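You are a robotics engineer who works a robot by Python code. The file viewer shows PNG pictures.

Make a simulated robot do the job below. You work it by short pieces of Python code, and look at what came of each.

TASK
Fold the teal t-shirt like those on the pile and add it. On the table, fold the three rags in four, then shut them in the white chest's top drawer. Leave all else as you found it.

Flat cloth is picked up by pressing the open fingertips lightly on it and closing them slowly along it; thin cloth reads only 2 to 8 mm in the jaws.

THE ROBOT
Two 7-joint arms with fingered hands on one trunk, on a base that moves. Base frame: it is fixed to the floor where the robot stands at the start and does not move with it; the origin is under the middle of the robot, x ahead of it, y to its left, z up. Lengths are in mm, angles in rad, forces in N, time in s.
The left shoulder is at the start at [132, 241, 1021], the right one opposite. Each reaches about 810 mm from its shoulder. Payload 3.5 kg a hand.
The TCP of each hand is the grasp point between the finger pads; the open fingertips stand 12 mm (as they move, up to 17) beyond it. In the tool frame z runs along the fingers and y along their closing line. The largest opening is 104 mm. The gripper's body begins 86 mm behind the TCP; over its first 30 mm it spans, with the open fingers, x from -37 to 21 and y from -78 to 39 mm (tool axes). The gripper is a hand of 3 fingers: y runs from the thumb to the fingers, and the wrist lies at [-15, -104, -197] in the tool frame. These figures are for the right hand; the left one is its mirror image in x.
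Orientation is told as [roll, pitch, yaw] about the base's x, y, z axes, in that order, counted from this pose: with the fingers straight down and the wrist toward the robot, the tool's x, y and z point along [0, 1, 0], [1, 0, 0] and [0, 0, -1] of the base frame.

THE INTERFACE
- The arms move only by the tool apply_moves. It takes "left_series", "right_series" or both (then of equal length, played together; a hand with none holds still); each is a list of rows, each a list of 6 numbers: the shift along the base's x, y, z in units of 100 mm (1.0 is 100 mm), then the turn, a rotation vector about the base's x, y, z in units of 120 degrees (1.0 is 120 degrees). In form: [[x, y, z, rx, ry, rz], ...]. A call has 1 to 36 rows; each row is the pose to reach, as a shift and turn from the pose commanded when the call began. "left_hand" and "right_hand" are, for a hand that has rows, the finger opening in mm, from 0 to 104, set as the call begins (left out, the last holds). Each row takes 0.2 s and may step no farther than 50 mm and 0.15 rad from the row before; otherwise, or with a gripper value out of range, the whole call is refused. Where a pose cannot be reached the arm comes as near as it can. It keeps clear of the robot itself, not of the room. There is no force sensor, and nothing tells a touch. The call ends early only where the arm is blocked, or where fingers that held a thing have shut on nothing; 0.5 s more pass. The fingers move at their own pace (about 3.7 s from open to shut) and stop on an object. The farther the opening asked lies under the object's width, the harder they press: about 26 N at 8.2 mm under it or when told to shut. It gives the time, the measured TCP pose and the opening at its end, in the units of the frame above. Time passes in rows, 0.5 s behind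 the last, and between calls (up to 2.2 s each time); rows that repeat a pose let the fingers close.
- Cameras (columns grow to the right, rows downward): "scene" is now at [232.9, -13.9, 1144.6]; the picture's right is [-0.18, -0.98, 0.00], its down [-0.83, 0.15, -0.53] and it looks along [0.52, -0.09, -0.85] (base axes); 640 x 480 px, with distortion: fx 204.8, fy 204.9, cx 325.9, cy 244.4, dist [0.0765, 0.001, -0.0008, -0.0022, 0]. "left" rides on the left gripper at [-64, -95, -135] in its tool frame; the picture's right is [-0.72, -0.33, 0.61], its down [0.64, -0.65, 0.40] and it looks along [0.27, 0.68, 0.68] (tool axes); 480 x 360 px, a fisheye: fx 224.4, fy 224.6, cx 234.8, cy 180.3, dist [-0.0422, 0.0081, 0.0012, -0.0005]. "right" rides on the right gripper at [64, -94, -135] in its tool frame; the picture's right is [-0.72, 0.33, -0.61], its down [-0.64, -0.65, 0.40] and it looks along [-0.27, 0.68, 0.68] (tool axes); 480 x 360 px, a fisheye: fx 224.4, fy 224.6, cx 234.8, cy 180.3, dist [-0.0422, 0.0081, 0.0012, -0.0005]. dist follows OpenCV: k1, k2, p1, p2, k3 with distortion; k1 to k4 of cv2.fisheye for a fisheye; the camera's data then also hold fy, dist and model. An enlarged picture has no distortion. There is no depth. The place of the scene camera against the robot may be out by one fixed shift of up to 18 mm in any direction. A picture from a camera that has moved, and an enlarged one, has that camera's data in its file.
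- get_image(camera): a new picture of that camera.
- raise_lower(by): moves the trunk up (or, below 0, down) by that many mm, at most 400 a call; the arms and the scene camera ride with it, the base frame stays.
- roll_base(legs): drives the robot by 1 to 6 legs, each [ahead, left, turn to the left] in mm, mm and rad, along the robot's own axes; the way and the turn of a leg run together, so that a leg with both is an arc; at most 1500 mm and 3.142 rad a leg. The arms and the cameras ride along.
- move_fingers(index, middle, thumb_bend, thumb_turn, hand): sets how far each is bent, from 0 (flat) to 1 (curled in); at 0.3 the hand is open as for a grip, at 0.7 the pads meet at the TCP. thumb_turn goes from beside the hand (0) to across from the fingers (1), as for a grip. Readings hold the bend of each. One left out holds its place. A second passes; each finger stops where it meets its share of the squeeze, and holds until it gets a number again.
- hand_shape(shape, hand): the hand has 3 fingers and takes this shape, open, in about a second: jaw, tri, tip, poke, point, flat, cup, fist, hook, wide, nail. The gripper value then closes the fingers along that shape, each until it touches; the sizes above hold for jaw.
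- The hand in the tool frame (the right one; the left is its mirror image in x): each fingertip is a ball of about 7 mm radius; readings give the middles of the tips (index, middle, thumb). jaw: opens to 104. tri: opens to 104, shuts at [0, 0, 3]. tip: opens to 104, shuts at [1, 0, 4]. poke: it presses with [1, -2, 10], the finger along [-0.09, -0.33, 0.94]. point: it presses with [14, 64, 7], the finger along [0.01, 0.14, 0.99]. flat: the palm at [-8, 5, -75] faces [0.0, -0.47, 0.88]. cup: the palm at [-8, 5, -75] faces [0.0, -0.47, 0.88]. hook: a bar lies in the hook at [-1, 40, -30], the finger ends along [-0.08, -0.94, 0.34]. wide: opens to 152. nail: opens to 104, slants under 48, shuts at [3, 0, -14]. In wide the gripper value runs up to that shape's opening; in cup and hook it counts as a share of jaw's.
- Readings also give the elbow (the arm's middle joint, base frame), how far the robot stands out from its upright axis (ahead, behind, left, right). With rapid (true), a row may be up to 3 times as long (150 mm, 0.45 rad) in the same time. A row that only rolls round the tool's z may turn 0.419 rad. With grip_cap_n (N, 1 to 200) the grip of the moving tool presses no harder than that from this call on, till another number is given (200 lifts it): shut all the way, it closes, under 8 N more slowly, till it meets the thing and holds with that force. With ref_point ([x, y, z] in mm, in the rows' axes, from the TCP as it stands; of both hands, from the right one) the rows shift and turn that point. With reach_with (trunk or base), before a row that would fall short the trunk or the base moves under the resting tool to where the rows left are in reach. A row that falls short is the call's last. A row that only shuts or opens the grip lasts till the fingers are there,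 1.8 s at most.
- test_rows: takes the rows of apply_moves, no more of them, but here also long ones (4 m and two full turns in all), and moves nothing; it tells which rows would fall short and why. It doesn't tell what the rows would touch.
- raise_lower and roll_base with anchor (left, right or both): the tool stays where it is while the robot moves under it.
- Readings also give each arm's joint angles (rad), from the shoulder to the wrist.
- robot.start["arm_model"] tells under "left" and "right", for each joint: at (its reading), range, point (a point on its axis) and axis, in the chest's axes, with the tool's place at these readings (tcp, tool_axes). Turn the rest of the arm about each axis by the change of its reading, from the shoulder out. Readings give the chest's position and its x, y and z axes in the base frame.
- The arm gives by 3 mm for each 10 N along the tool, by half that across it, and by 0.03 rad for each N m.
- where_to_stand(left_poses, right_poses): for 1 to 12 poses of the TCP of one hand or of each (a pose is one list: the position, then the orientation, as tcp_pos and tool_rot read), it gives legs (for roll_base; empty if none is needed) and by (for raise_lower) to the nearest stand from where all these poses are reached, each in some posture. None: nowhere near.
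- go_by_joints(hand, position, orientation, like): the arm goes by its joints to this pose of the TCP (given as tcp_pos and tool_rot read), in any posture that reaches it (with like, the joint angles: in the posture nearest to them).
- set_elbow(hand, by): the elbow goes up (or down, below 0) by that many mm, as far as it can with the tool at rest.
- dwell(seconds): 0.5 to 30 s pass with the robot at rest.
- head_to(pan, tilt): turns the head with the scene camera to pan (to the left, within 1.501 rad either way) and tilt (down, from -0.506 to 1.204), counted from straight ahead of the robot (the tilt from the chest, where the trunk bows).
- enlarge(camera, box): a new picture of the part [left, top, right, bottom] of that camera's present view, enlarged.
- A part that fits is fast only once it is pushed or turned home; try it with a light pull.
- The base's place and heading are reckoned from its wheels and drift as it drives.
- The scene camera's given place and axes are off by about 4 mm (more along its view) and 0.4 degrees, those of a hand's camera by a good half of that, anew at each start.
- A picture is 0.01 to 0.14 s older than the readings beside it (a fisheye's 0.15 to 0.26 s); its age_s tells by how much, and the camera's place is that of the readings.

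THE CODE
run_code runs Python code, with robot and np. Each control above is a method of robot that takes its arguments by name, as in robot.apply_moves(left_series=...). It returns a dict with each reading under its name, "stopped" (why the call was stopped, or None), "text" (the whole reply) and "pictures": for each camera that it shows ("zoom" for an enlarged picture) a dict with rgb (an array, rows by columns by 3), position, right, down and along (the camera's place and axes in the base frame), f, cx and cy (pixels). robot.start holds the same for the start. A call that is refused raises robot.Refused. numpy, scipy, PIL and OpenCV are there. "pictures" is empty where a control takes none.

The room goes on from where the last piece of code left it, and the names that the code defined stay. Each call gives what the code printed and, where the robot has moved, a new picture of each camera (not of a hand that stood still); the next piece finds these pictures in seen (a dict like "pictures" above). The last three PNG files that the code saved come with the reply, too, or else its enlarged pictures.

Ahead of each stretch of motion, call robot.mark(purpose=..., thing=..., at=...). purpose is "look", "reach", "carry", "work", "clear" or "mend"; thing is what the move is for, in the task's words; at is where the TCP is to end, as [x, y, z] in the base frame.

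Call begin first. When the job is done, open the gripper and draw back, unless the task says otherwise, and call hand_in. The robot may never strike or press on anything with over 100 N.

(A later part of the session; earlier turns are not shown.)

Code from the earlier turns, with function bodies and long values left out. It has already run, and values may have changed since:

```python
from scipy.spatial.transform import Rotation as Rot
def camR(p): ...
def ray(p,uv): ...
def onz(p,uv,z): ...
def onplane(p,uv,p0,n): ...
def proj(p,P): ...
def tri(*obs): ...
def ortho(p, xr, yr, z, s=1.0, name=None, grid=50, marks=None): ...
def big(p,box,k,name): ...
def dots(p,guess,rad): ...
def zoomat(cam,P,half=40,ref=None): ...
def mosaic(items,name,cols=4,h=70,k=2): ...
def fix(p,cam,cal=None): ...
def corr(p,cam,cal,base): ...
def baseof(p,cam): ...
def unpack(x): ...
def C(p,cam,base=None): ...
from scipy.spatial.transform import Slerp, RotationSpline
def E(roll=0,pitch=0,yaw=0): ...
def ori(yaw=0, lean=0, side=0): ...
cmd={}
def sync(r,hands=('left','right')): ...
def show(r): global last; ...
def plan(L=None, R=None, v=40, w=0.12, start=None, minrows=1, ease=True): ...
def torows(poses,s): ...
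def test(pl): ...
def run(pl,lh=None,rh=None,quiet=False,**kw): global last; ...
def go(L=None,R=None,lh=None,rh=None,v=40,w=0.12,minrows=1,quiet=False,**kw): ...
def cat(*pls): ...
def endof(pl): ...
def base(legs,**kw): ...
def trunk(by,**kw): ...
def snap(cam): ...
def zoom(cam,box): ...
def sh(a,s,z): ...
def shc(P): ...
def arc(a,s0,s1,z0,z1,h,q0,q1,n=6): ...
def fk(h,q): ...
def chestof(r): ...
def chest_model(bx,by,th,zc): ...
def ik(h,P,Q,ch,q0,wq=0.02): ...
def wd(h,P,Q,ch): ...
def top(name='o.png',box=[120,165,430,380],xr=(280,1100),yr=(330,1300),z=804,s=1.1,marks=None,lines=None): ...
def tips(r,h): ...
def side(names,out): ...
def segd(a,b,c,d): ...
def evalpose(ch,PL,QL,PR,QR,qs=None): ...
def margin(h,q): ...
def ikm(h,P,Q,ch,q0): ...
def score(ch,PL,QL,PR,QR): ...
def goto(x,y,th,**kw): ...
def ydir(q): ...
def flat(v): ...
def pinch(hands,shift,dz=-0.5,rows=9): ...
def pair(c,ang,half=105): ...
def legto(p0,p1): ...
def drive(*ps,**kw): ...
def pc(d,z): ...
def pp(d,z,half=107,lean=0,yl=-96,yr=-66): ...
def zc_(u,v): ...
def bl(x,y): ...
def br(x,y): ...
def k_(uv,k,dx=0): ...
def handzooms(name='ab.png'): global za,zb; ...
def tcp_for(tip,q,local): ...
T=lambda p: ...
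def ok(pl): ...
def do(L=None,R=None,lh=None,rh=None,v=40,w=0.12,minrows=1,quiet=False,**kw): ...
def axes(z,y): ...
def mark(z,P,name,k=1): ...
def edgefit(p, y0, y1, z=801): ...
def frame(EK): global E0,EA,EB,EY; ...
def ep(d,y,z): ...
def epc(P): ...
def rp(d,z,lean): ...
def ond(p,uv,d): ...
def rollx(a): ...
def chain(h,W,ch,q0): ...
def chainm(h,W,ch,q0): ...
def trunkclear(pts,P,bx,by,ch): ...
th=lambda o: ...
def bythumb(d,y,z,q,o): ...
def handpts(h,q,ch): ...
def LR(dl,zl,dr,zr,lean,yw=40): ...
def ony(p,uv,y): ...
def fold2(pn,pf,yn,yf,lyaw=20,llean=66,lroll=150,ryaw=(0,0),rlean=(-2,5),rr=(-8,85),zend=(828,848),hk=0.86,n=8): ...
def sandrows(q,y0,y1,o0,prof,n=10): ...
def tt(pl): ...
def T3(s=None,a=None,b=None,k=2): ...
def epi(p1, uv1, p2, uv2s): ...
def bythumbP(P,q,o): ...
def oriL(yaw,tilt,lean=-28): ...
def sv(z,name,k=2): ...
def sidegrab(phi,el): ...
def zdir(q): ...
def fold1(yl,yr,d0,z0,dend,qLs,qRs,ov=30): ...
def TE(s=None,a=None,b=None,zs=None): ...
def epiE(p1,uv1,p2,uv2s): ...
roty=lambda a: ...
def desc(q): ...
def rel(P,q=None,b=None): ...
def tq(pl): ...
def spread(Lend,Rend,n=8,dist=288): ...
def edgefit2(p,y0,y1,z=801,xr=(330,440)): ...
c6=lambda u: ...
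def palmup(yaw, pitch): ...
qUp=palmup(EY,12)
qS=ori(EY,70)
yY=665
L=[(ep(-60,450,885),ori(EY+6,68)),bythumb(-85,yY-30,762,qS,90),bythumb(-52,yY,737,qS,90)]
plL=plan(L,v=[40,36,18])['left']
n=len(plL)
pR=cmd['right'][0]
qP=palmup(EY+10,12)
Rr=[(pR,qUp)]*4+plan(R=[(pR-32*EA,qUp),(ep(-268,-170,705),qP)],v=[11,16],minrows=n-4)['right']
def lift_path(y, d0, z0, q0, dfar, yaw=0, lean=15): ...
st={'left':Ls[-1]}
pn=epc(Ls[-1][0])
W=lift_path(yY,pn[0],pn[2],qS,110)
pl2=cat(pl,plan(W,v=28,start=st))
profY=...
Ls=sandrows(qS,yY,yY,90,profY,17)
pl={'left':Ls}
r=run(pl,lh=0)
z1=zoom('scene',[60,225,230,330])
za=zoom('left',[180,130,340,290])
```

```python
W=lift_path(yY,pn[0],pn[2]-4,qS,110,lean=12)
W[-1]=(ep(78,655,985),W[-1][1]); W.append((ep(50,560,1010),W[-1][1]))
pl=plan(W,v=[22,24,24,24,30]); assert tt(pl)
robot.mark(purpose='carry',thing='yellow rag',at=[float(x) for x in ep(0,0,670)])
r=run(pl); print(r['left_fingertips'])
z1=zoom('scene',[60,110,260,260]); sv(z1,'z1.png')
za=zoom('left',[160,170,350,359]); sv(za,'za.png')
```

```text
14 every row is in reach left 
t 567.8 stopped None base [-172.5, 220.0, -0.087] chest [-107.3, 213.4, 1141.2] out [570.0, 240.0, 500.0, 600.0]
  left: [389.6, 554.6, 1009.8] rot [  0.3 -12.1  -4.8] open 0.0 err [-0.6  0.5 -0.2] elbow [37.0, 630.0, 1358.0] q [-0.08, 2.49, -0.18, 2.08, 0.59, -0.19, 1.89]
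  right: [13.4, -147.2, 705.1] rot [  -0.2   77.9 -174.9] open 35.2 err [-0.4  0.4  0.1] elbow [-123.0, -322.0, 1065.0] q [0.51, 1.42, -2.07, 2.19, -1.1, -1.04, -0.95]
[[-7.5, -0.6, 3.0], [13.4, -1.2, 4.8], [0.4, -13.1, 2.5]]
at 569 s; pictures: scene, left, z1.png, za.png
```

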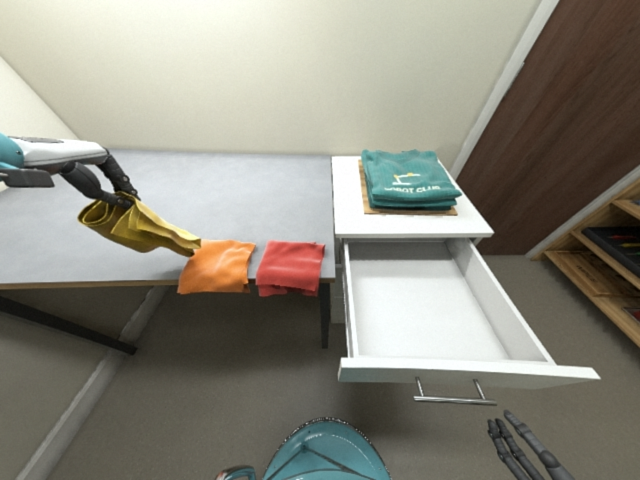

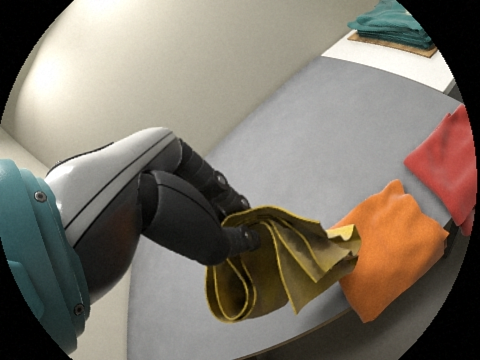

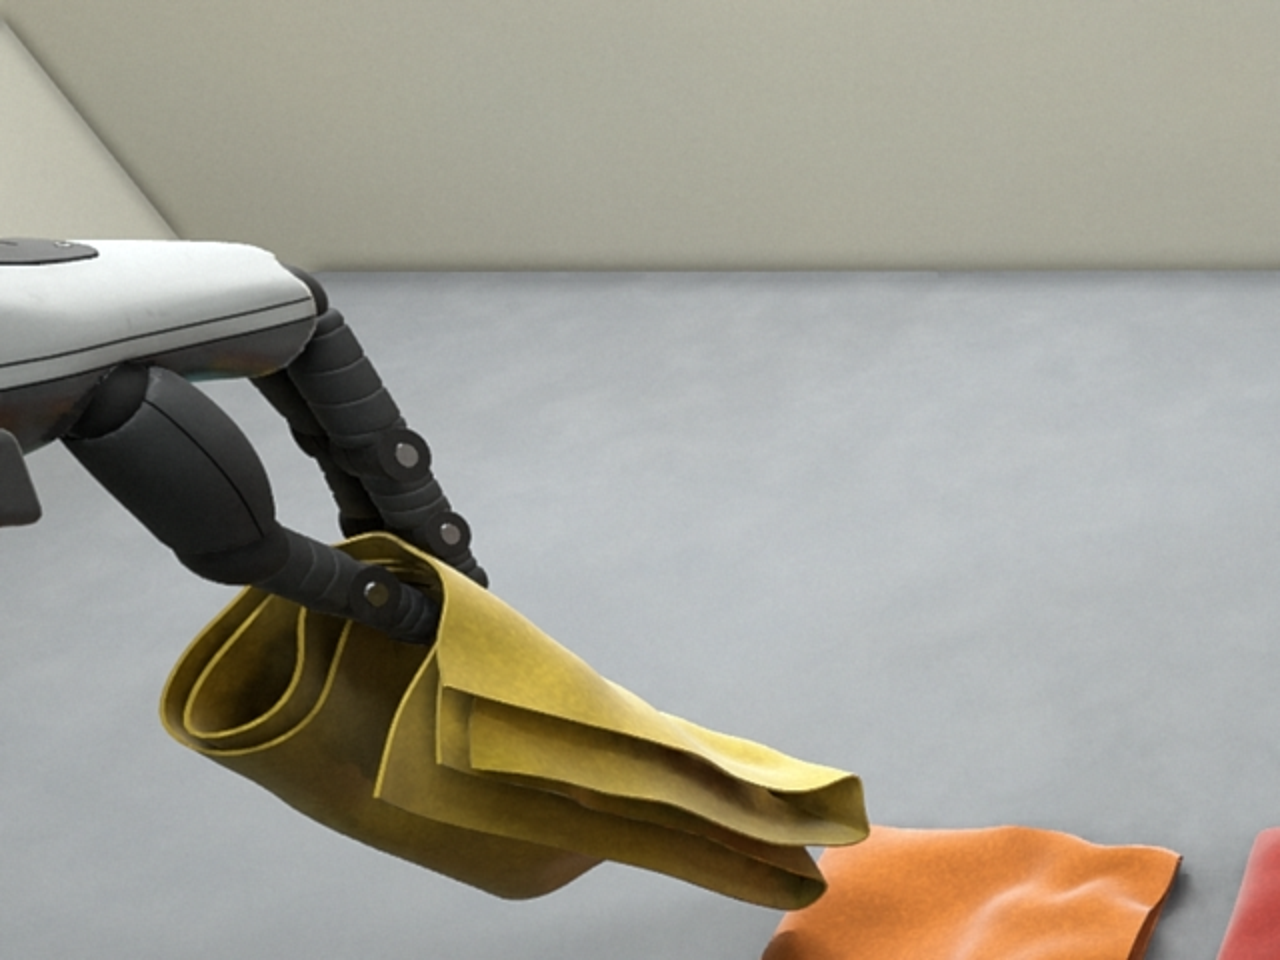

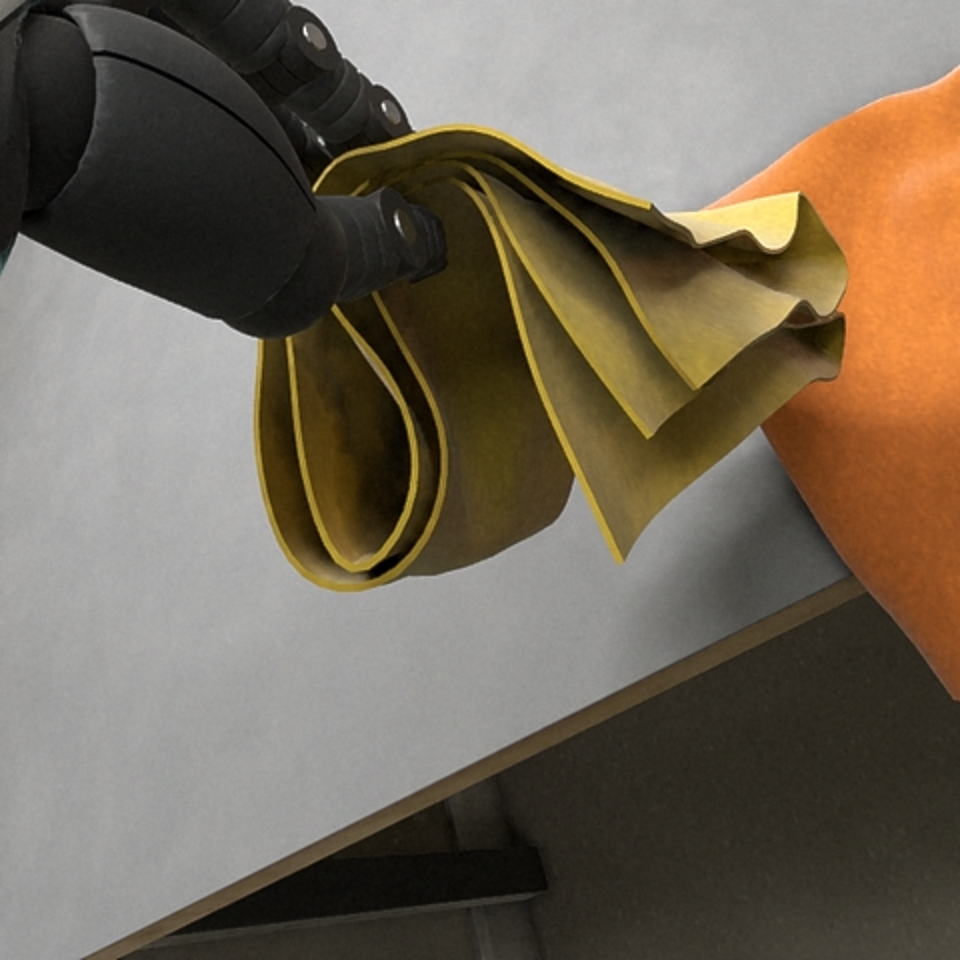

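```python
tg=ep(-525,-75,0)
r=drive((tg[0],tg[1],np.radians(EY))); last=r
print(epc(np.r_[r['robot x, y, heading'][:2],0]),epc(r['left_tcp_pos']),epc(r['right_tcp_pos']))
z2=zoom('scene',[200,200,460,395]); sv(z2,'z2.png')
```

```text
t 573.1 stopped None base [-238.4, -28.9, -0.078] chest [-168.8, -36.4, 1141.2] out [570.0, 240.0, 500.0, 600.0]
  left: [327.5, 306.4, 1010.1] rot [  0.  -12.2  -4.6] open 0.0 err [0. 0. 0.] elbow [-26.0, 382.0, 1358.0] q [-0.08, 2.48, -0.18, 2.08, 0.59, -0.19, 1.89]
  right: [-46.8, -396.5, 705.1] rot [  -0.2   77.9 -174.8] open 35.2 err [0. 0. 0.] elbow [-182.0, -571.0, 1065.0] q [0.51, 1.42, -2.07, 2.19, -1.1, -1.04, -0.95]
[-529.   -72.2    0. ] [   7.7  308.1 1010.1] [-308.1 -423.   705.1]
at 573 s; pictures: scene, right, left, z2.png
```

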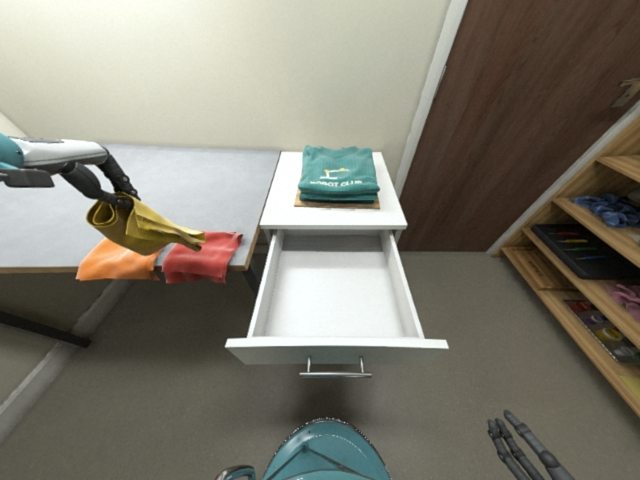

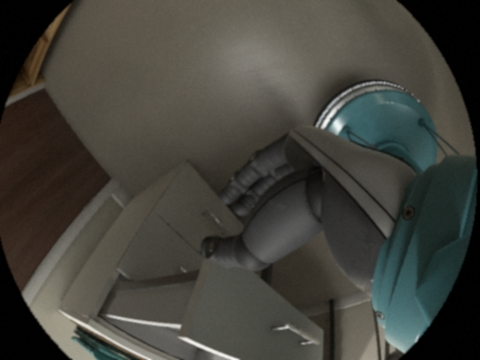

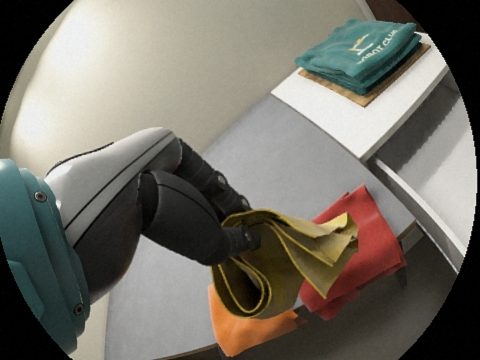

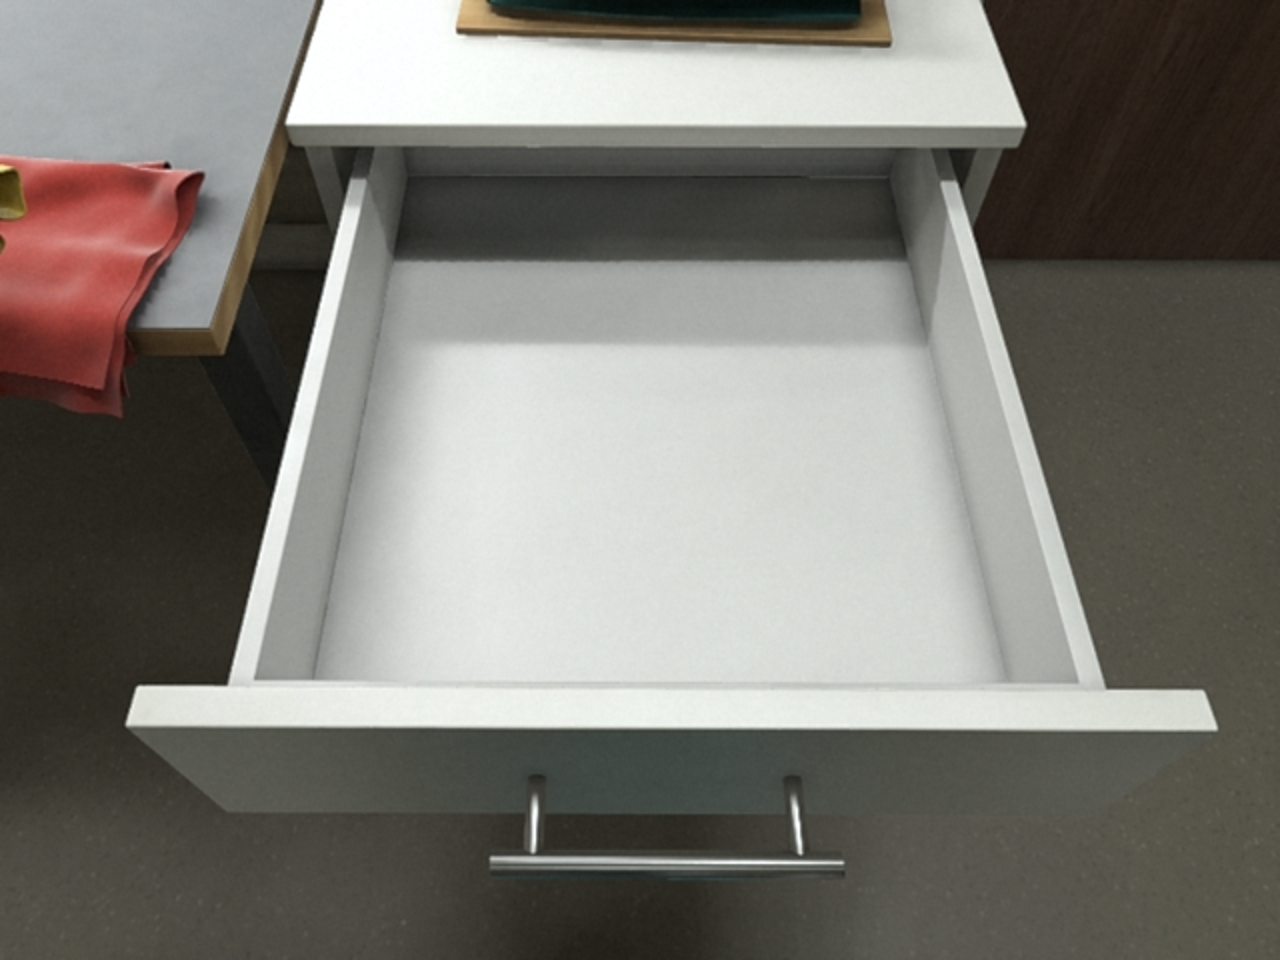

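```python
for n,u,z in [('table corner',(212,329),801),('top FL',(286,125),808),('top FR',(1026,127),808),('in FL',(254,680),742),('in FR',(1080,684),742),('floor L',(316,676),645),('floor R',(1005,680),645),('floor BL',(408,177),645),('floor BR',(888,178),645),('panel L',(135,686),776),('panel R',(1204,690),776),('bar L',(490,865),692),('bar R',(845,868),692)]: print(n,epc(onz(z2,k_(u,2),z)).round())
z1=zoom('scene',[75,175,225,287]); sv(z1,'z1.png')
za=zoom('left',[195,185,375,345]); sv(za,'za.png')
zw=zoom('left',[340,90,479,290]); sv(zw,'zw.png')
```

```text
table corner [ -0. 156. 801.]
top FL [156. 147. 808.]
top FR [ 154. -331.  808.]
in FL [-168.  110.  742.]
in FR [-170. -293.  742.]
floor L [-135.  107.  645.]
floor R [-137. -292.  645.]
floor BL [266. 108. 645.]
floor BR [ 265. -292.  645.]
panel L [-181.  152.  776.]
panel R [-183. -334.  776.]
bar L [-237.   -7.  692.]
bar R [-239. -177.  692.]
at 577 s; pictures: z1.png, za.png, zw.png
```

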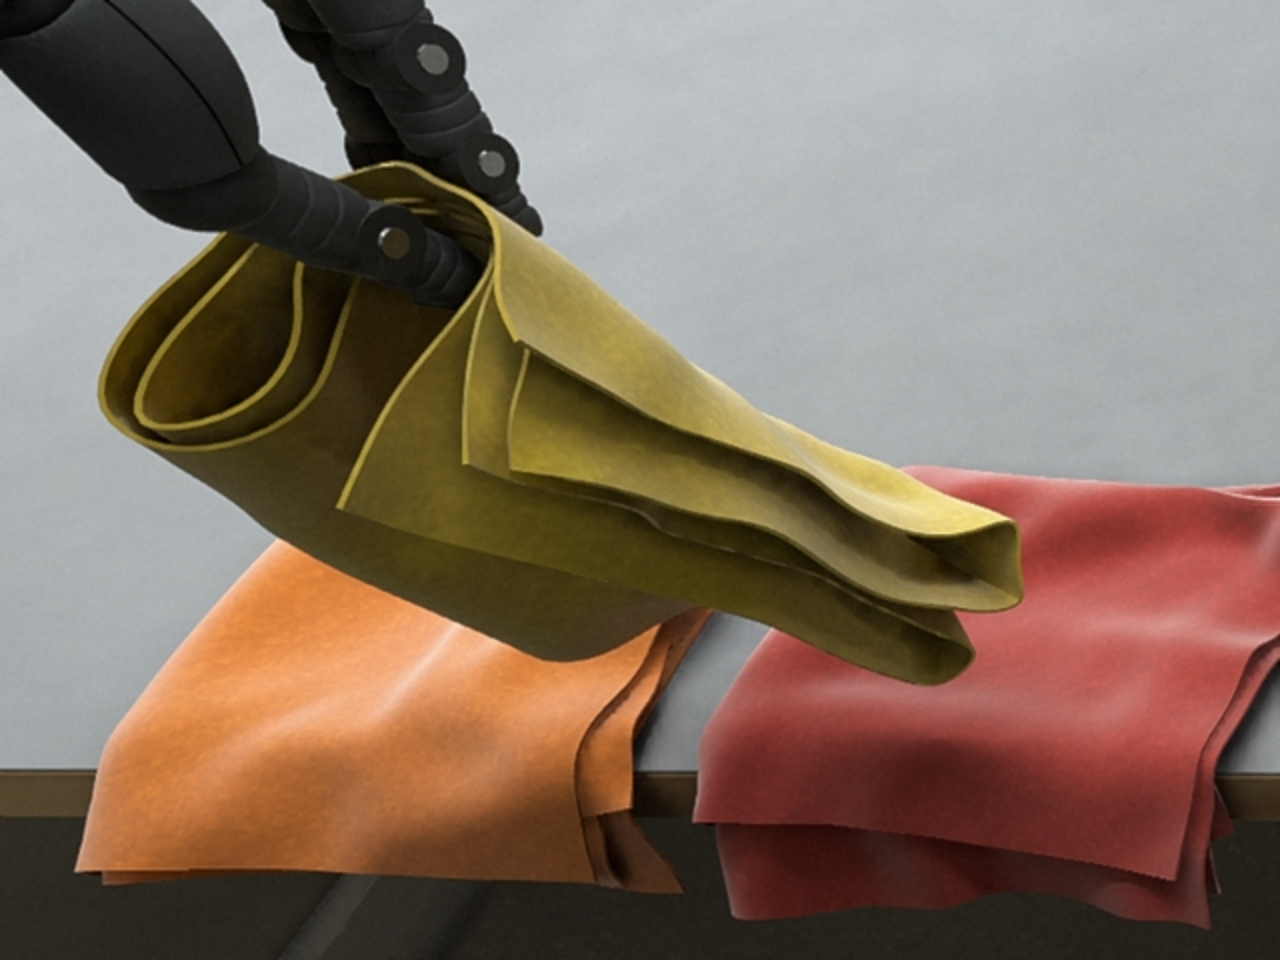

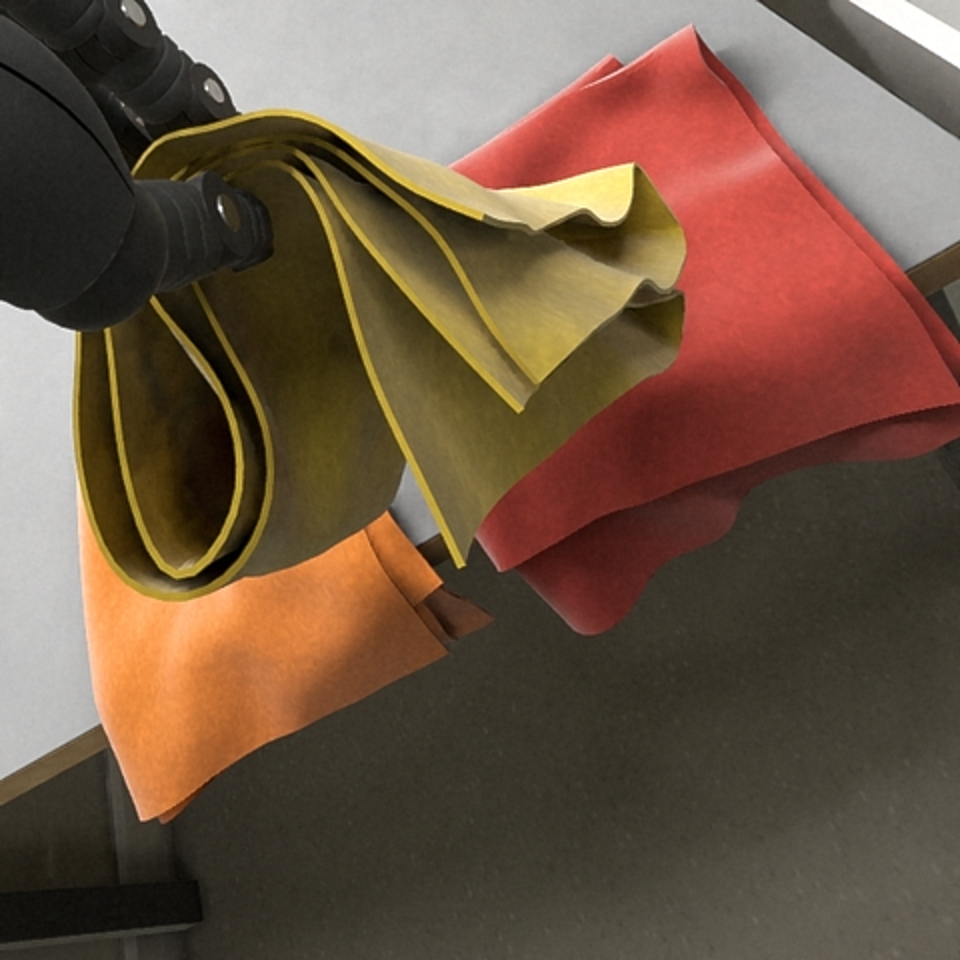

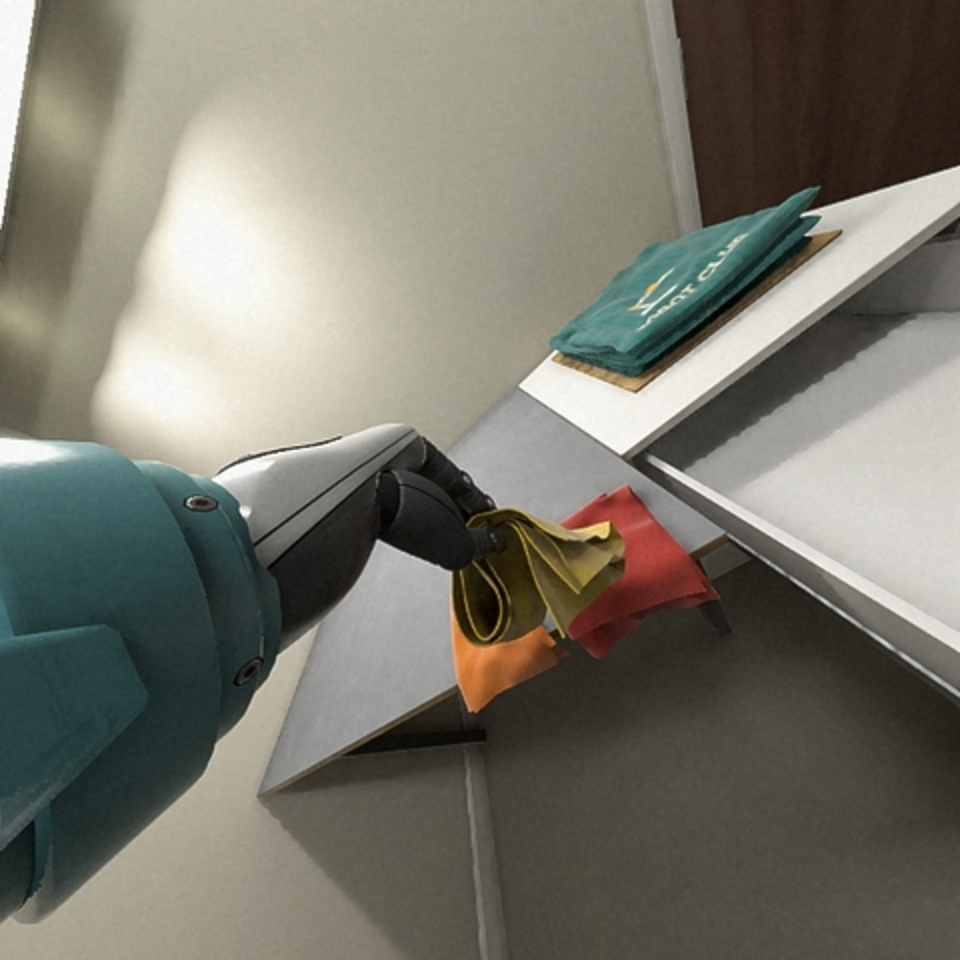

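```python
T=epc(last['left_tcp_pos']); print(T)
for n,s_,a_ in [('top corner1',(341,508),(461,567)),('top corner2',(465,461),(522,411)),('top corner4',(518,341),(485,217)),('bottom R outer',(1018,522),(635,165)),('bottom R inner',(935,685),(675,365)),('loop top',(135,435),(165,598)),('bottom L',(555,660),(390,505))]:
    print(n,end=' '); P=TE(s=s_,a=a_); print('   rel',(P-T).round())
print('red'); TE(s=(693,821),a=(499,572)); TE(s=(738,918),a=(590,634))
```

```text
[   7.7  308.1 1010.1]
top corner1 [-73.  295.2 997.4] [1.2 1.2]
   rel [-81. -13. -13.]
top corner2 [-59.8 276.7 997.6] [1.5 1.5]
   rel [-68. -31. -12.]
top corner4 [ -42.5  262.8 1016. ] [1.6 1.6]
   rel [-50. -45.   6.]
bottom R outer [ 26.  239.  888.1] [1.5 1.5]
   rel [  18.  -69. -122.]
bottom R inner [ -9.3 266.6 853.8] [3.4 3.4]
   rel [ -17.  -41. -156.]
loop top [ -61.   340.  1007.2] [1.6 1.6]
   rel [-69.  32.  -3.]
bottom L [-15.3 358.  876.9] [0.3 0.3]
   rel [ -23.   50. -133.]
red
[-19.3 362.2 801.1] [1.7 1.7]
[-39.8 350.3 778.2] [1.1 1.1]
at 577 s; pictures: none, as the robot has not moved
```

```python
b_=last['robot x, y, heading']
poses={'FL end':(ep(-25,15,668),ori(EY,-40)),'FL hang':(ep(-85,15,790),ori(EY,-35)),'BR end':(ep(115,-200,668),ori(EY,5)),'BL end':(ep(115,15,668),ori(EY,5)),'FR end':(ep(-25,-195,668),ori(EY,-40)),'FR end20':(ep(-25,-195,668),ori(EY,-20)),'MR end':(ep(50,-195,668),ori(EY,-10)),'O pick':bythumb(4,470,745,ori(EY+10,70),80),'R pick':bythumb(4,280,750,ori(EY,70),80),'O lift':(ep(80,470,990),ori(EY+10,12))}
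for zc_ in (1140,1080,1030,990):
    ch=chest_model(b_[0],b_[1],b_[2],zc_); print(zc_,{k:int(wd('left',*v,ch)) for k,v in poses.items()})
pl=plan([(ep(-30,170,1000),ori(EY,-5)),(ep(-70,15,965),ori(EY,-30))],v=32); tt(pl)
o=chainm('left',pl['left'][::2]+[pl['left'][-1]],chestof(last),last['left_joint angles']); print([x[0].round(1).tolist() for x in o[-2:]],[float(round(x[1],2)) for x in o])
```

```text
1140 {'FL end': 546, 'FL hang': 429, 'BR end': 629, 'BL end': 538, 'FR end': 633, 'FR end20': 577, 'MR end': 606, 'O pick': 526, 'R pick': 459, 'O lift': 479}
1080 {'FL end': 499, 'FL hang': 393, 'BR end': 587, 'BL end': 488, 'FR end': 593, 'FR end20': 537, 'MR end': 566, 'O pick': 473, 'R pick': 397, 'O lift': 468}
1030 {'FL end': 465, 'FL hang': 370, 'BR end': 555, 'BL end': 450, 'FR end': 564, 'FR end20': 508, 'MR end': 536, 'O pick': 431, 'R pick': 348, 'O lift': 465}
990 {'FL end': 442, 'FL hang': 358, 'BR end': 535, 'BL end': 424, 'FR end': 545, 'FR end20': 490, 'MR end': 517, 'O pick': 402, 'R pick': 311, 'O lift': 470}
10 left hand would fall short: row 10 (row 10: joint 1, 2 at its end (1 is at the shoulder); short by 21.0 mm and 0.052 rad; another posture of the arm reaches the last pose; with reach_with the robot looks for a place from which the rows are in reach) left 
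[[-1.0, 2.6, 1.2, 1.9, 1.7, -1.3, 1.3], [-1.2, 2.6, 1.4, 1.9, 1.6, -1.4, 1.3]] [0.4, 0.36, 0.37, 0.17, 0.0, -0.14]
at 577 s; pictures: scene
```

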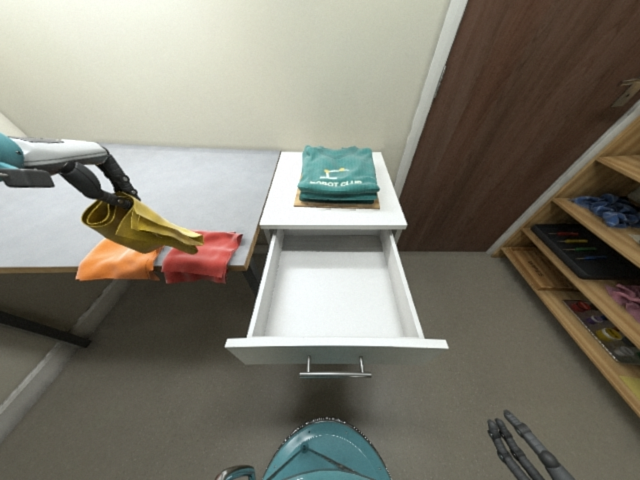

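```python
r=robot.set_elbow(hand='left',by=-270); sync(r); show(r); last=r
pl=plan([(ep(-30,170,1000),ori(EY,-5)),(ep(-70,15,965),ori(EY,-30))],v=32); tt(pl)
```

```text
t 579.5 stopped None base [-238.5, -29.4, -0.078] chest [-168.0, -36.7, 1138.5] out [570.0, 240.0, 600.0, 600.0]
  left: [327.0, 306.4, 1009.9] rot [  0.  -12.2  -4.7] open 0.0 err [0. 0. 0.] elbow [-45.0, 491.0, 1164.0] q [-0.68, 1.71, 0.97, 2.08, 1.12, -0.95, 0.8]
  right: [-46.9, -396.8, 705.4] rot [  -0.1   77.9 -174.7] open 35.2 err [0. 0. 0.] elbow [-183.0, -572.0, 1065.0] q [0.51, 1.42, -2.07, 2.2, -1.1, -1.04, -0.96]
10 left hand would fall short: row 10 (row 10: joint 1, 2 at its end (1 is at the shoulder); short by 21.0 mm and 0.052 rad; another posture of the arm reaches the last pose; with reach_with the robot looks for a place from which the rows are in reach) left
at 580 s; pictures: scene
```

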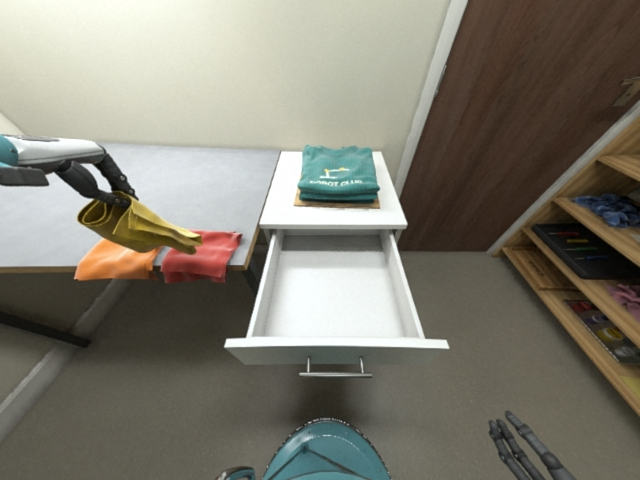

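```python
r=robot.set_elbow(hand='left',by=-170); sync(r); show(r); last=r
pl=plan([(ep(-30,170,1000),ori(EY,-5)),(ep(-70,15,965),ori(EY,-30))],v=32); tt(pl)
o=chainm('left',pl['left'][::2]+[pl['left'][-1]],chestof(last),last['left_joint angles']); print([x[0].round(1).tolist() for x in o[-2:]],[float(round(x[1],2)) for x in o])
```

```text
t 580.7 stopped None base [-238.5, -29.4, -0.078] chest [-168.0, -36.7, 1139.0] out [570.0, 240.0, 600.0, 600.0]
  left: [327.5, 306.3, 1009.6] rot [  0.  -12.2  -4.7] open 0.0 err [0. 0. 0.] elbow [-43.0, 492.0, 1151.0] q [-1.05, 1.69, 1.37, 2.08, 1.11, -0.99, 0.77]
  right: [-46.8, -396.8, 705.1] rot [  -0.3   77.9 -174.8] open 35.2 err [0. 0. 0.] elbow [-183.0, -572.0, 1065.0] q [0.51, 1.42, -2.07, 2.2, -1.1, -1.04, -0.96]
10 left hand would fall short: row 10 (row 10: joint 1, 2 at its end (1 is at the shoulder); short by 21.0 mm and 0.052 rad; another posture of the arm reaches the last pose; with reach_with the robot looks for a place from which the rows are in reach) left 
[[-0.9, 2.6, 1.2, 1.9, 1.7, -1.3, 1.3], [-1.2, 2.6, 1.5, 1.9, 1.6, -1.4, 1.3]] [0.4, 0.36, 0.38, 0.17, 0.0, -0.13]
at 581 s; pictures: scene
```

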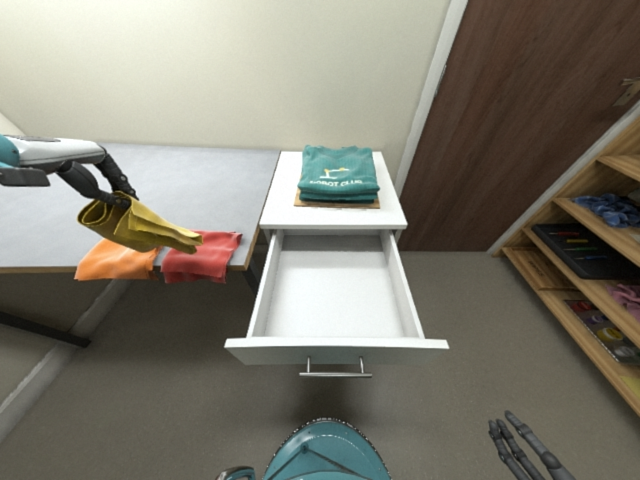

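```python
ch=chestof(last); c_,A_=ch; q0=np.array(last['left_joint angles'])
qn=q0.copy(); qn[0]+=np.pi; qn[1]=np.pi-qn[1]; qn[2]-=np.pi
for tgt,Q in [(ep(-30,170,1010),ori(EY,-5)),(ep(-55,15,1000),ori(EY,-15)),(ep(-60,15,970),ori(EY,-25))]:
    q1,m,pts=ikm('left',tgt,Q,ch,qn); print(q1.round(2),round(m,2),pts[3].round())
    out=[]
    for t in np.linspace(0,1,9):
        p,Rm,_=fk('left',q0+(q1-q0)*t); P=c_+A_@p; zz=(A_@Rm)[:,2]; yy=(A_@Rm)[:,1]
        out.append(epc(P).round().astype(int).tolist()+[int(np.degrees(np.arccos(-zz[2]))),int(np.degrees(np.arctan2(yy[1],yy[0])))])
    print(out)
```

```text
[ 2.1  1.1 -1.7  2.1  1.3 -1.4  1.1] 0.38 [  53.  436. 1196.]
[[8, 308, 1009, 12, -4], [-12, 341, 1005, 10, 2], [-28, 349, 992, 10, 8], [-33, 329, 977, 14, 10], [-29, 285, 969, 18, 8], [-24, 231, 971, 20, 3], [-24, 184, 981, 18, -2], [-27, 160, 993, 11, -5], [-30, 170, 1010, 5, -4]]
[ 2.1  0.5 -1.7  2.   1.5 -1.4  1.4] 0.55 [ 136.  312. 1230.]
[[8, 308, 1009, 12, -4], [-21, 359, 996, 11, 9], [-39, 360, 968, 18, 18], [-35, 308, 943, 30, 18], [-21, 217, 941, 40, 11], [-20, 114, 962, 44, 0], [-38, 30, 984, 40, -9], [-58, -7, 992, 28, -11], [-55, 15, 1000, 15, -4]]
[ 2.   0.5 -1.7  1.9  1.6 -1.4  1.3] 0.56 [ 147.  304. 1206.]
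[[8, 308, 1009, 12, -4], [-23, 364, 990, 10, 9], [-44, 368, 955, 18, 18], [-43, 316, 923, 31, 19], [-29, 224, 914, 42, 10], [-27, 119, 931, 48, -1], [-43, 34, 952, 45, -12], [-63, -5, 961, 35, -13], [-60, 15, 970, 25, -4]]
at 581 s; pictures: none, as the robot has not moved
```

```python
tgt,Q=ep(-25,190,1055),ori(EY,-3)
q1,m,pts=ikm('left',tgt,Q,ch,qn); print(q1.round(2),round(m,2))
print([epc(c_+A_@fk('left',q0+(q1-q0)*t)[0]).round().astype(int).tolist() for t in np.linspace(0,1,9)])
rpy=Q.as_euler('xyz'); print(rpy, last['left_tool_rot'], cmd['left'][1].as_euler('xyz'))
r=robot.go_by_joints(hand='left',position=[float(x) for x in tgt],orientation=[float(x) for x in rpy],like=[float(x) for x in q1]); sync(r); show(r); last=r
pl=plan([(ep(-50,80,1010),ori(EY,-15)),(ep(-70,15,965),ori(EY,-30))],v=30); tt(pl)
```

```text
[ 2.2  1.1 -1.7  2.1  1.4 -1.4  1. ] 0.44
[[8, 308, 1009], [-11, 342, 1012], [-25, 353, 1005], [-30, 338, 995], [-26, 300, 991], [-20, 252, 997], [-18, 208, 1012], [-20, 184, 1031], [-25, 190, 1055]]
[-0.   0.1 -0.1] [0.0, -0.213, -0.082] [ 0.  -0.2 -0.1]
Traceback (most recent call last):
  File "code302", line 5, in <module>
    r=robot.go_by_joints(hand='left',position=[float(x) for x in tgt],orientation=[float(x) for x in rpy],like=[float(x) for x in q1]); sync(r); show(r); last=r
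Refused: it found no way there; nothing moved
at 582 s; pictures: scene
```

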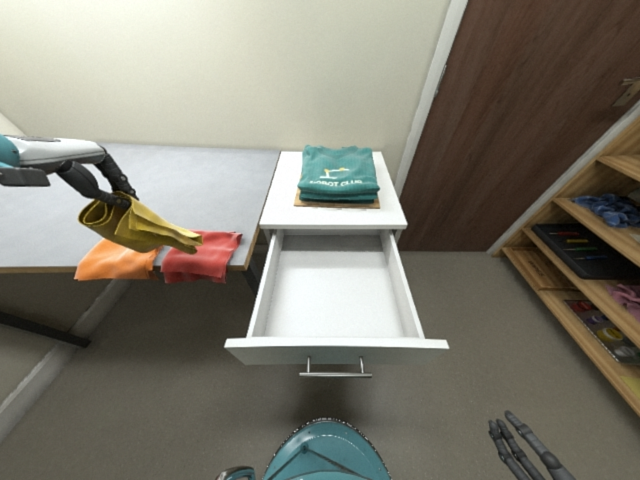

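```python
for name,W in dict(
  low=[(ep(-30,170,1000),ori(EY,-5)),(ep(-60,40,950),ori(EY,-15)),(ep(-85,15,800),ori(EY,-35)),(ep(-25,15,720),ori(EY,-40))],
  low2=[(ep(-30,170,990),ori(EY,5)),(ep(-50,40,900),ori(EY,0)),(ep(-85,15,800),ori(EY,-20)),(ep(-25,15,720),ori(EY,-30))],
  back=[(ep(-100,300,1000),ori(EY,12)),(ep(-110,170,990),ori(EY,5)),(ep(-70,15,965),ori(EY,-30))],
  back2=[(ep(-120,340,1000),ori(EY,12)),(ep(-150,250,940),ori(EY,5)),(ep(-110,100,930),ori(EY,-10)),(ep(-70,15,920),ori(EY,-30))]).items():
    pl=plan(W,v=32); print(name,end=' '); tt(pl)
    o=chainm('left',pl['left'][::2]+[pl['left'][-1]],ch,q0); print('   ',[x[0][:3].round(1).tolist() for x in o])
```

```text
low 17 left hand would fall short: row 11, 12, 13, 14, 15, 16, 17 (row 11: joint 1, 2 at its end (1 is at the shoulder); short by 17.0 mm and 0.035 rad; another posture of the arm reaches the last pose; with reach_with the robot looks for a place from which the rows are in reach) left 
    [[-0.7, 1.8, 0.9], [-0.6, 2.0, 0.9], [-0.7, 2.2, 1.0], [-0.8, 2.4, 1.1], [-0.9, 2.6, 1.1], [-1.2, 2.6, 1.2], [-1.2, 2.6, 1.0], [-1.2, 2.6, 0.9], [-1.2, 2.6, 0.7], [-1.2, 2.6, 0.7]]
low2 17 left hand would fall short: row 11, 12, 13, 14, 15, 16, 17 (row 11: joint 1, 2 at its end (1 is at the shoulder); short by 4.0 mm and 0.017 rad; another posture of the arm reaches the last pose; with reach_with the robot looks for a place from which the rows are in reach) left 
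    [[-0.7, 1.8, 0.9], [-0.6, 1.9, 0.9], [-0.7, 2.1, 0.9], [-0.8, 2.3, 1.0], [-0.9, 2.5, 1.0], [-1.2, 2.6, 1.1], [-1.2, 2.6, 1.0], [-1.2, 2.6, 0.8], [-1.2, 2.6, 0.7], [-1.2, 2.6, 0.7]]
back 13 left hand would fall short: row 5, 6, 7, 8, 9 (row 5: joint 4 at its end (1 is at the shoulder); short by 5.0 mm and 0.0 rad; another posture of the arm reaches the last pose; with reach_with the robot looks for a place from which the rows are in reach) left 
    [[-0.7, 1.6, 1.0], [-0.6, 1.3, 1.0], [-0.1, 1.3, 0.6], [-0.0, 2.1, 0.2], [-0.7, 2.1, 1.0], [-0.8, 2.4, 1.1], [-1.2, 2.6, 1.5], [-1.2, 2.6, 1.5]]
back2 16 left hand would fall short: row 6, 7, 8, 9, 10, 11, 12, 13, 14 (row 6: joint 4 at its end (1 is at the shoulder); short by 11.0 mm and 0.0 rad; another posture of the arm reaches the last pose; with reach_with the robot looks for a place from which the rows are in reach) left 
    [[-0.7, 1.5, 1.0], [-0.6, 1.3, 1.1], [-0.6, 1.1, 1.1], [-0.2, 1.1, 0.7], [0.0, 2.1, -0.1], [-0.5, 2.1, 0.6], [-0.8, 2.3, 1.0], [-1.0, 2.6, 1.1], [-1.2, 2.6, 1.3]]
at 582 s; pictures: scene
```

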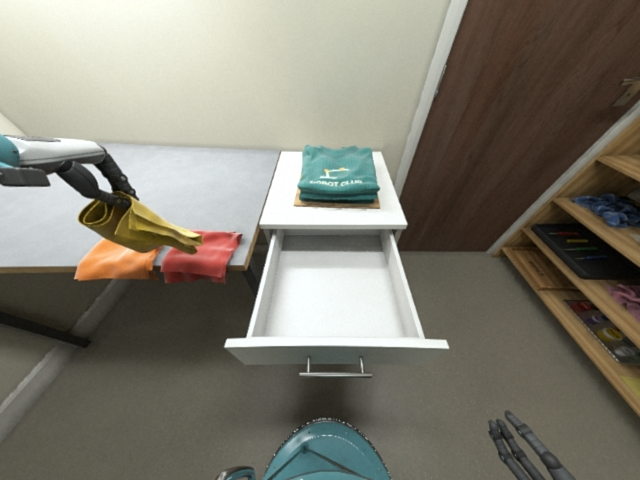

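```python
done=False
for tgt,Q in [(ep(-20,230,1040),ori(EY,8)),(ep(0,290,1045),ori(EY,12)),(ep(-40,260,1050),ori(EY,12)),(ep(-50,308,1040),ori(EY,12))]:
    q1,m,pts=ikm('left',tgt,Q,ch,qn)
    try:
        r=robot.go_by_joints(hand='left',position=[float(x) for x in tgt],orientation=[float(x) for x in Q.as_euler('xyz')],like=[float(x) for x in q1]); sync(r); show(r); last=r; done=True; break
    except robot.Refused as e: print(epc(tgt).round(),q1.round(2),e)
if done:
    pl=plan([(ep(-50,80,1010),ori(EY,-15)),(ep(-70,15,965),ori(EY,-30))],v=30); tt(pl)
```

```text
[ -20.  230. 1040.] [ 2.2  1.3 -1.7  2.2  1.2 -1.2  1. ] it found no way there; nothing moved
[   0.  290. 1045.] [ 2.1  1.4 -1.7  2.1  1.2 -1.1  0.8] it found no way there; nothing moved
[ -40.  260. 1050.] [ 2.2  1.5 -1.7  2.3  1.2 -1.2  0.9] it found no way there; nothing moved
t 588.1 stopped None base [-238.5, -29.4, -0.078] chest [-168.4, -36.7, 1140.5] out [510.0, 240.0, 610.0, 600.0]
  left: [270.2, 310.5, 1039.5] rot [  0.1 -12.1  -4.8] open 0.0 err [0. 0. 0.] elbow [-88.0, 501.0, 1143.0] q [-1.17, 1.54, 1.65, 2.26, 1.2, -1.13, 0.73]
  right: [-46.8, -396.8, 705.1] rot [  -0.2   77.9 -174.7] open 35.2 err [0. 0. 0.] elbow [-183.0, -572.0, 1065.0] q [0.51, 1.42, -2.07, 2.2, -1.1, -1.04, -0.96]
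11 every row is in reach left
at 588 s; pictures: scene, left
```

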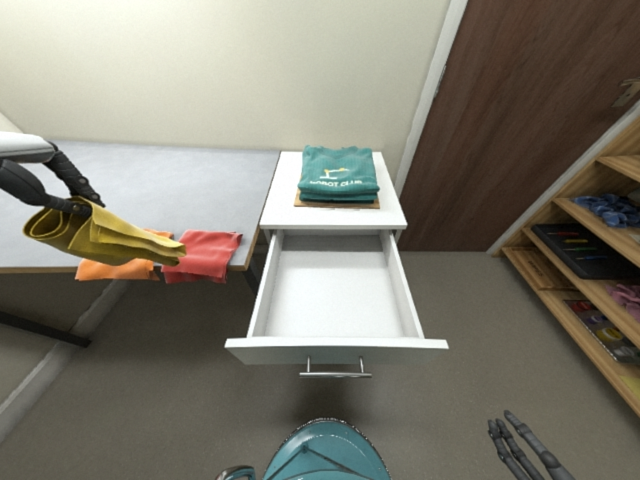

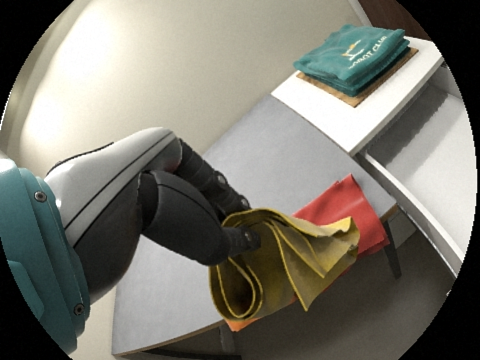

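```python
W=[(ep(-50,80,1010),ori(EY,-15)),(ep(-70,15,965),ori(EY,-30)),(ep(-85,15,880),ori(EY,-35)),(ep(-25,15,770),ori(EY,-40)),(ep(100,15,770),ori(EY,5)),(ep(50,-190,770),ori(EY,-10))]
pl=plan(W,v=35); tt(pl)
t=robot.test_rows(left_series=torows(pl['left'][:11],cmd['left']))['text']; print(t)
```

```text
30 every row is in reach left 
every row is in reach
left fingertips at the last pose, as now bent (base frame): [[214.0, 15.0, 924.0], [214.0, 35.0, 924.0], [203.0, 24.0, 932.0]]
at 589 s; pictures: scene
```

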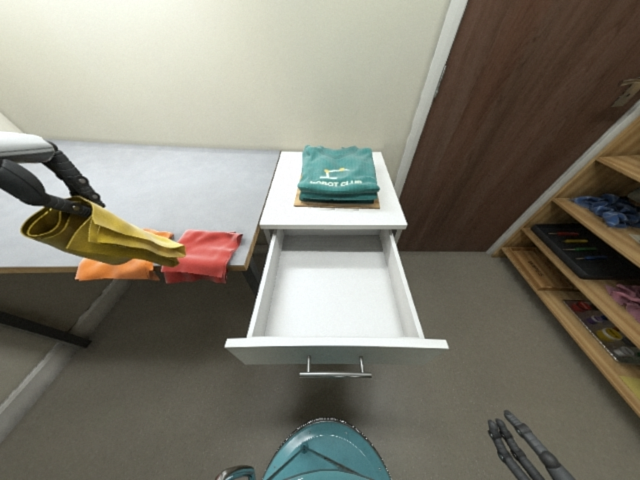

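```python
robot.mark(purpose='carry',thing='yellow rag',at=[float(x) for x in ep(-25,15,668)])
r=do([(ep(-50,100,1015),ori(EY,-10)),(ep(-65,15,975),ori(EY,-30))],v=30)
if not r['stopped']:
    r=trunk(-110); last=r
print(epc(r['left_tcp_pos']),epc(r['right_tcp_pos']))
z1=zoom('scene',[180,190,400,355]); sv(z1,'z1.png')
za=zoom('left',[170,170,360,359]); sv(za,'za.png')
```

```text
t 594.2 stopped None base [-238.5, -29.4, -0.078] chest [-169.5, -36.7, 1143.2] out [540.0, 240.0, 440.0, 600.0]
  left: [229.1, 25.2, 974.9] rot [-3.2 28.8 -6. ] open 0.0 err [-2.1  5.  -0.1] elbow [145.0, 316.0, 1193.0] q [-1.18, 2.58, 1.5, 1.83, 1.63, -1.48, 1.28]
  right: [-46.9, -396.9, 705.1] rot [  -0.2   77.9 -174.7] open 35.2 err [-0.1 -0.1  0. ] elbow [-183.0, -571.0, 1066.0] q [0.51, 1.41, -2.07, 2.18, -1.09, -1.04, -0.95]
t 594.7 stopped None base [-238.5, -29.4, -0.078] chest [-169.4, -36.6, 1143.1] out [540.0, 240.0, 440.0, 600.0]
  left: [229.2, 25.2, 974.8] rot [-3.2 28.7 -6. ] open 0.0 err [0. 0. 0.] elbow [145.0, 316.0, 1193.0] q [-1.18, 2.58, 1.5, 1.83, 1.63, -1.48, 1.28]
  right: [-46.8, -396.7, 705.1] rot [  -0.2   77.9 -174.7] open 35.2 err [0. 0. 0.] elbow [-183.0, -571.0, 1065.0] q [0.51, 1.41, -2.07, 2.18, -1.09, -1.04, -0.95]
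[-67.3  19.8 974.8] [-308.1 -423.2  705.1]
at 596 s; pictures: scene, left, z1.png, za.png
```

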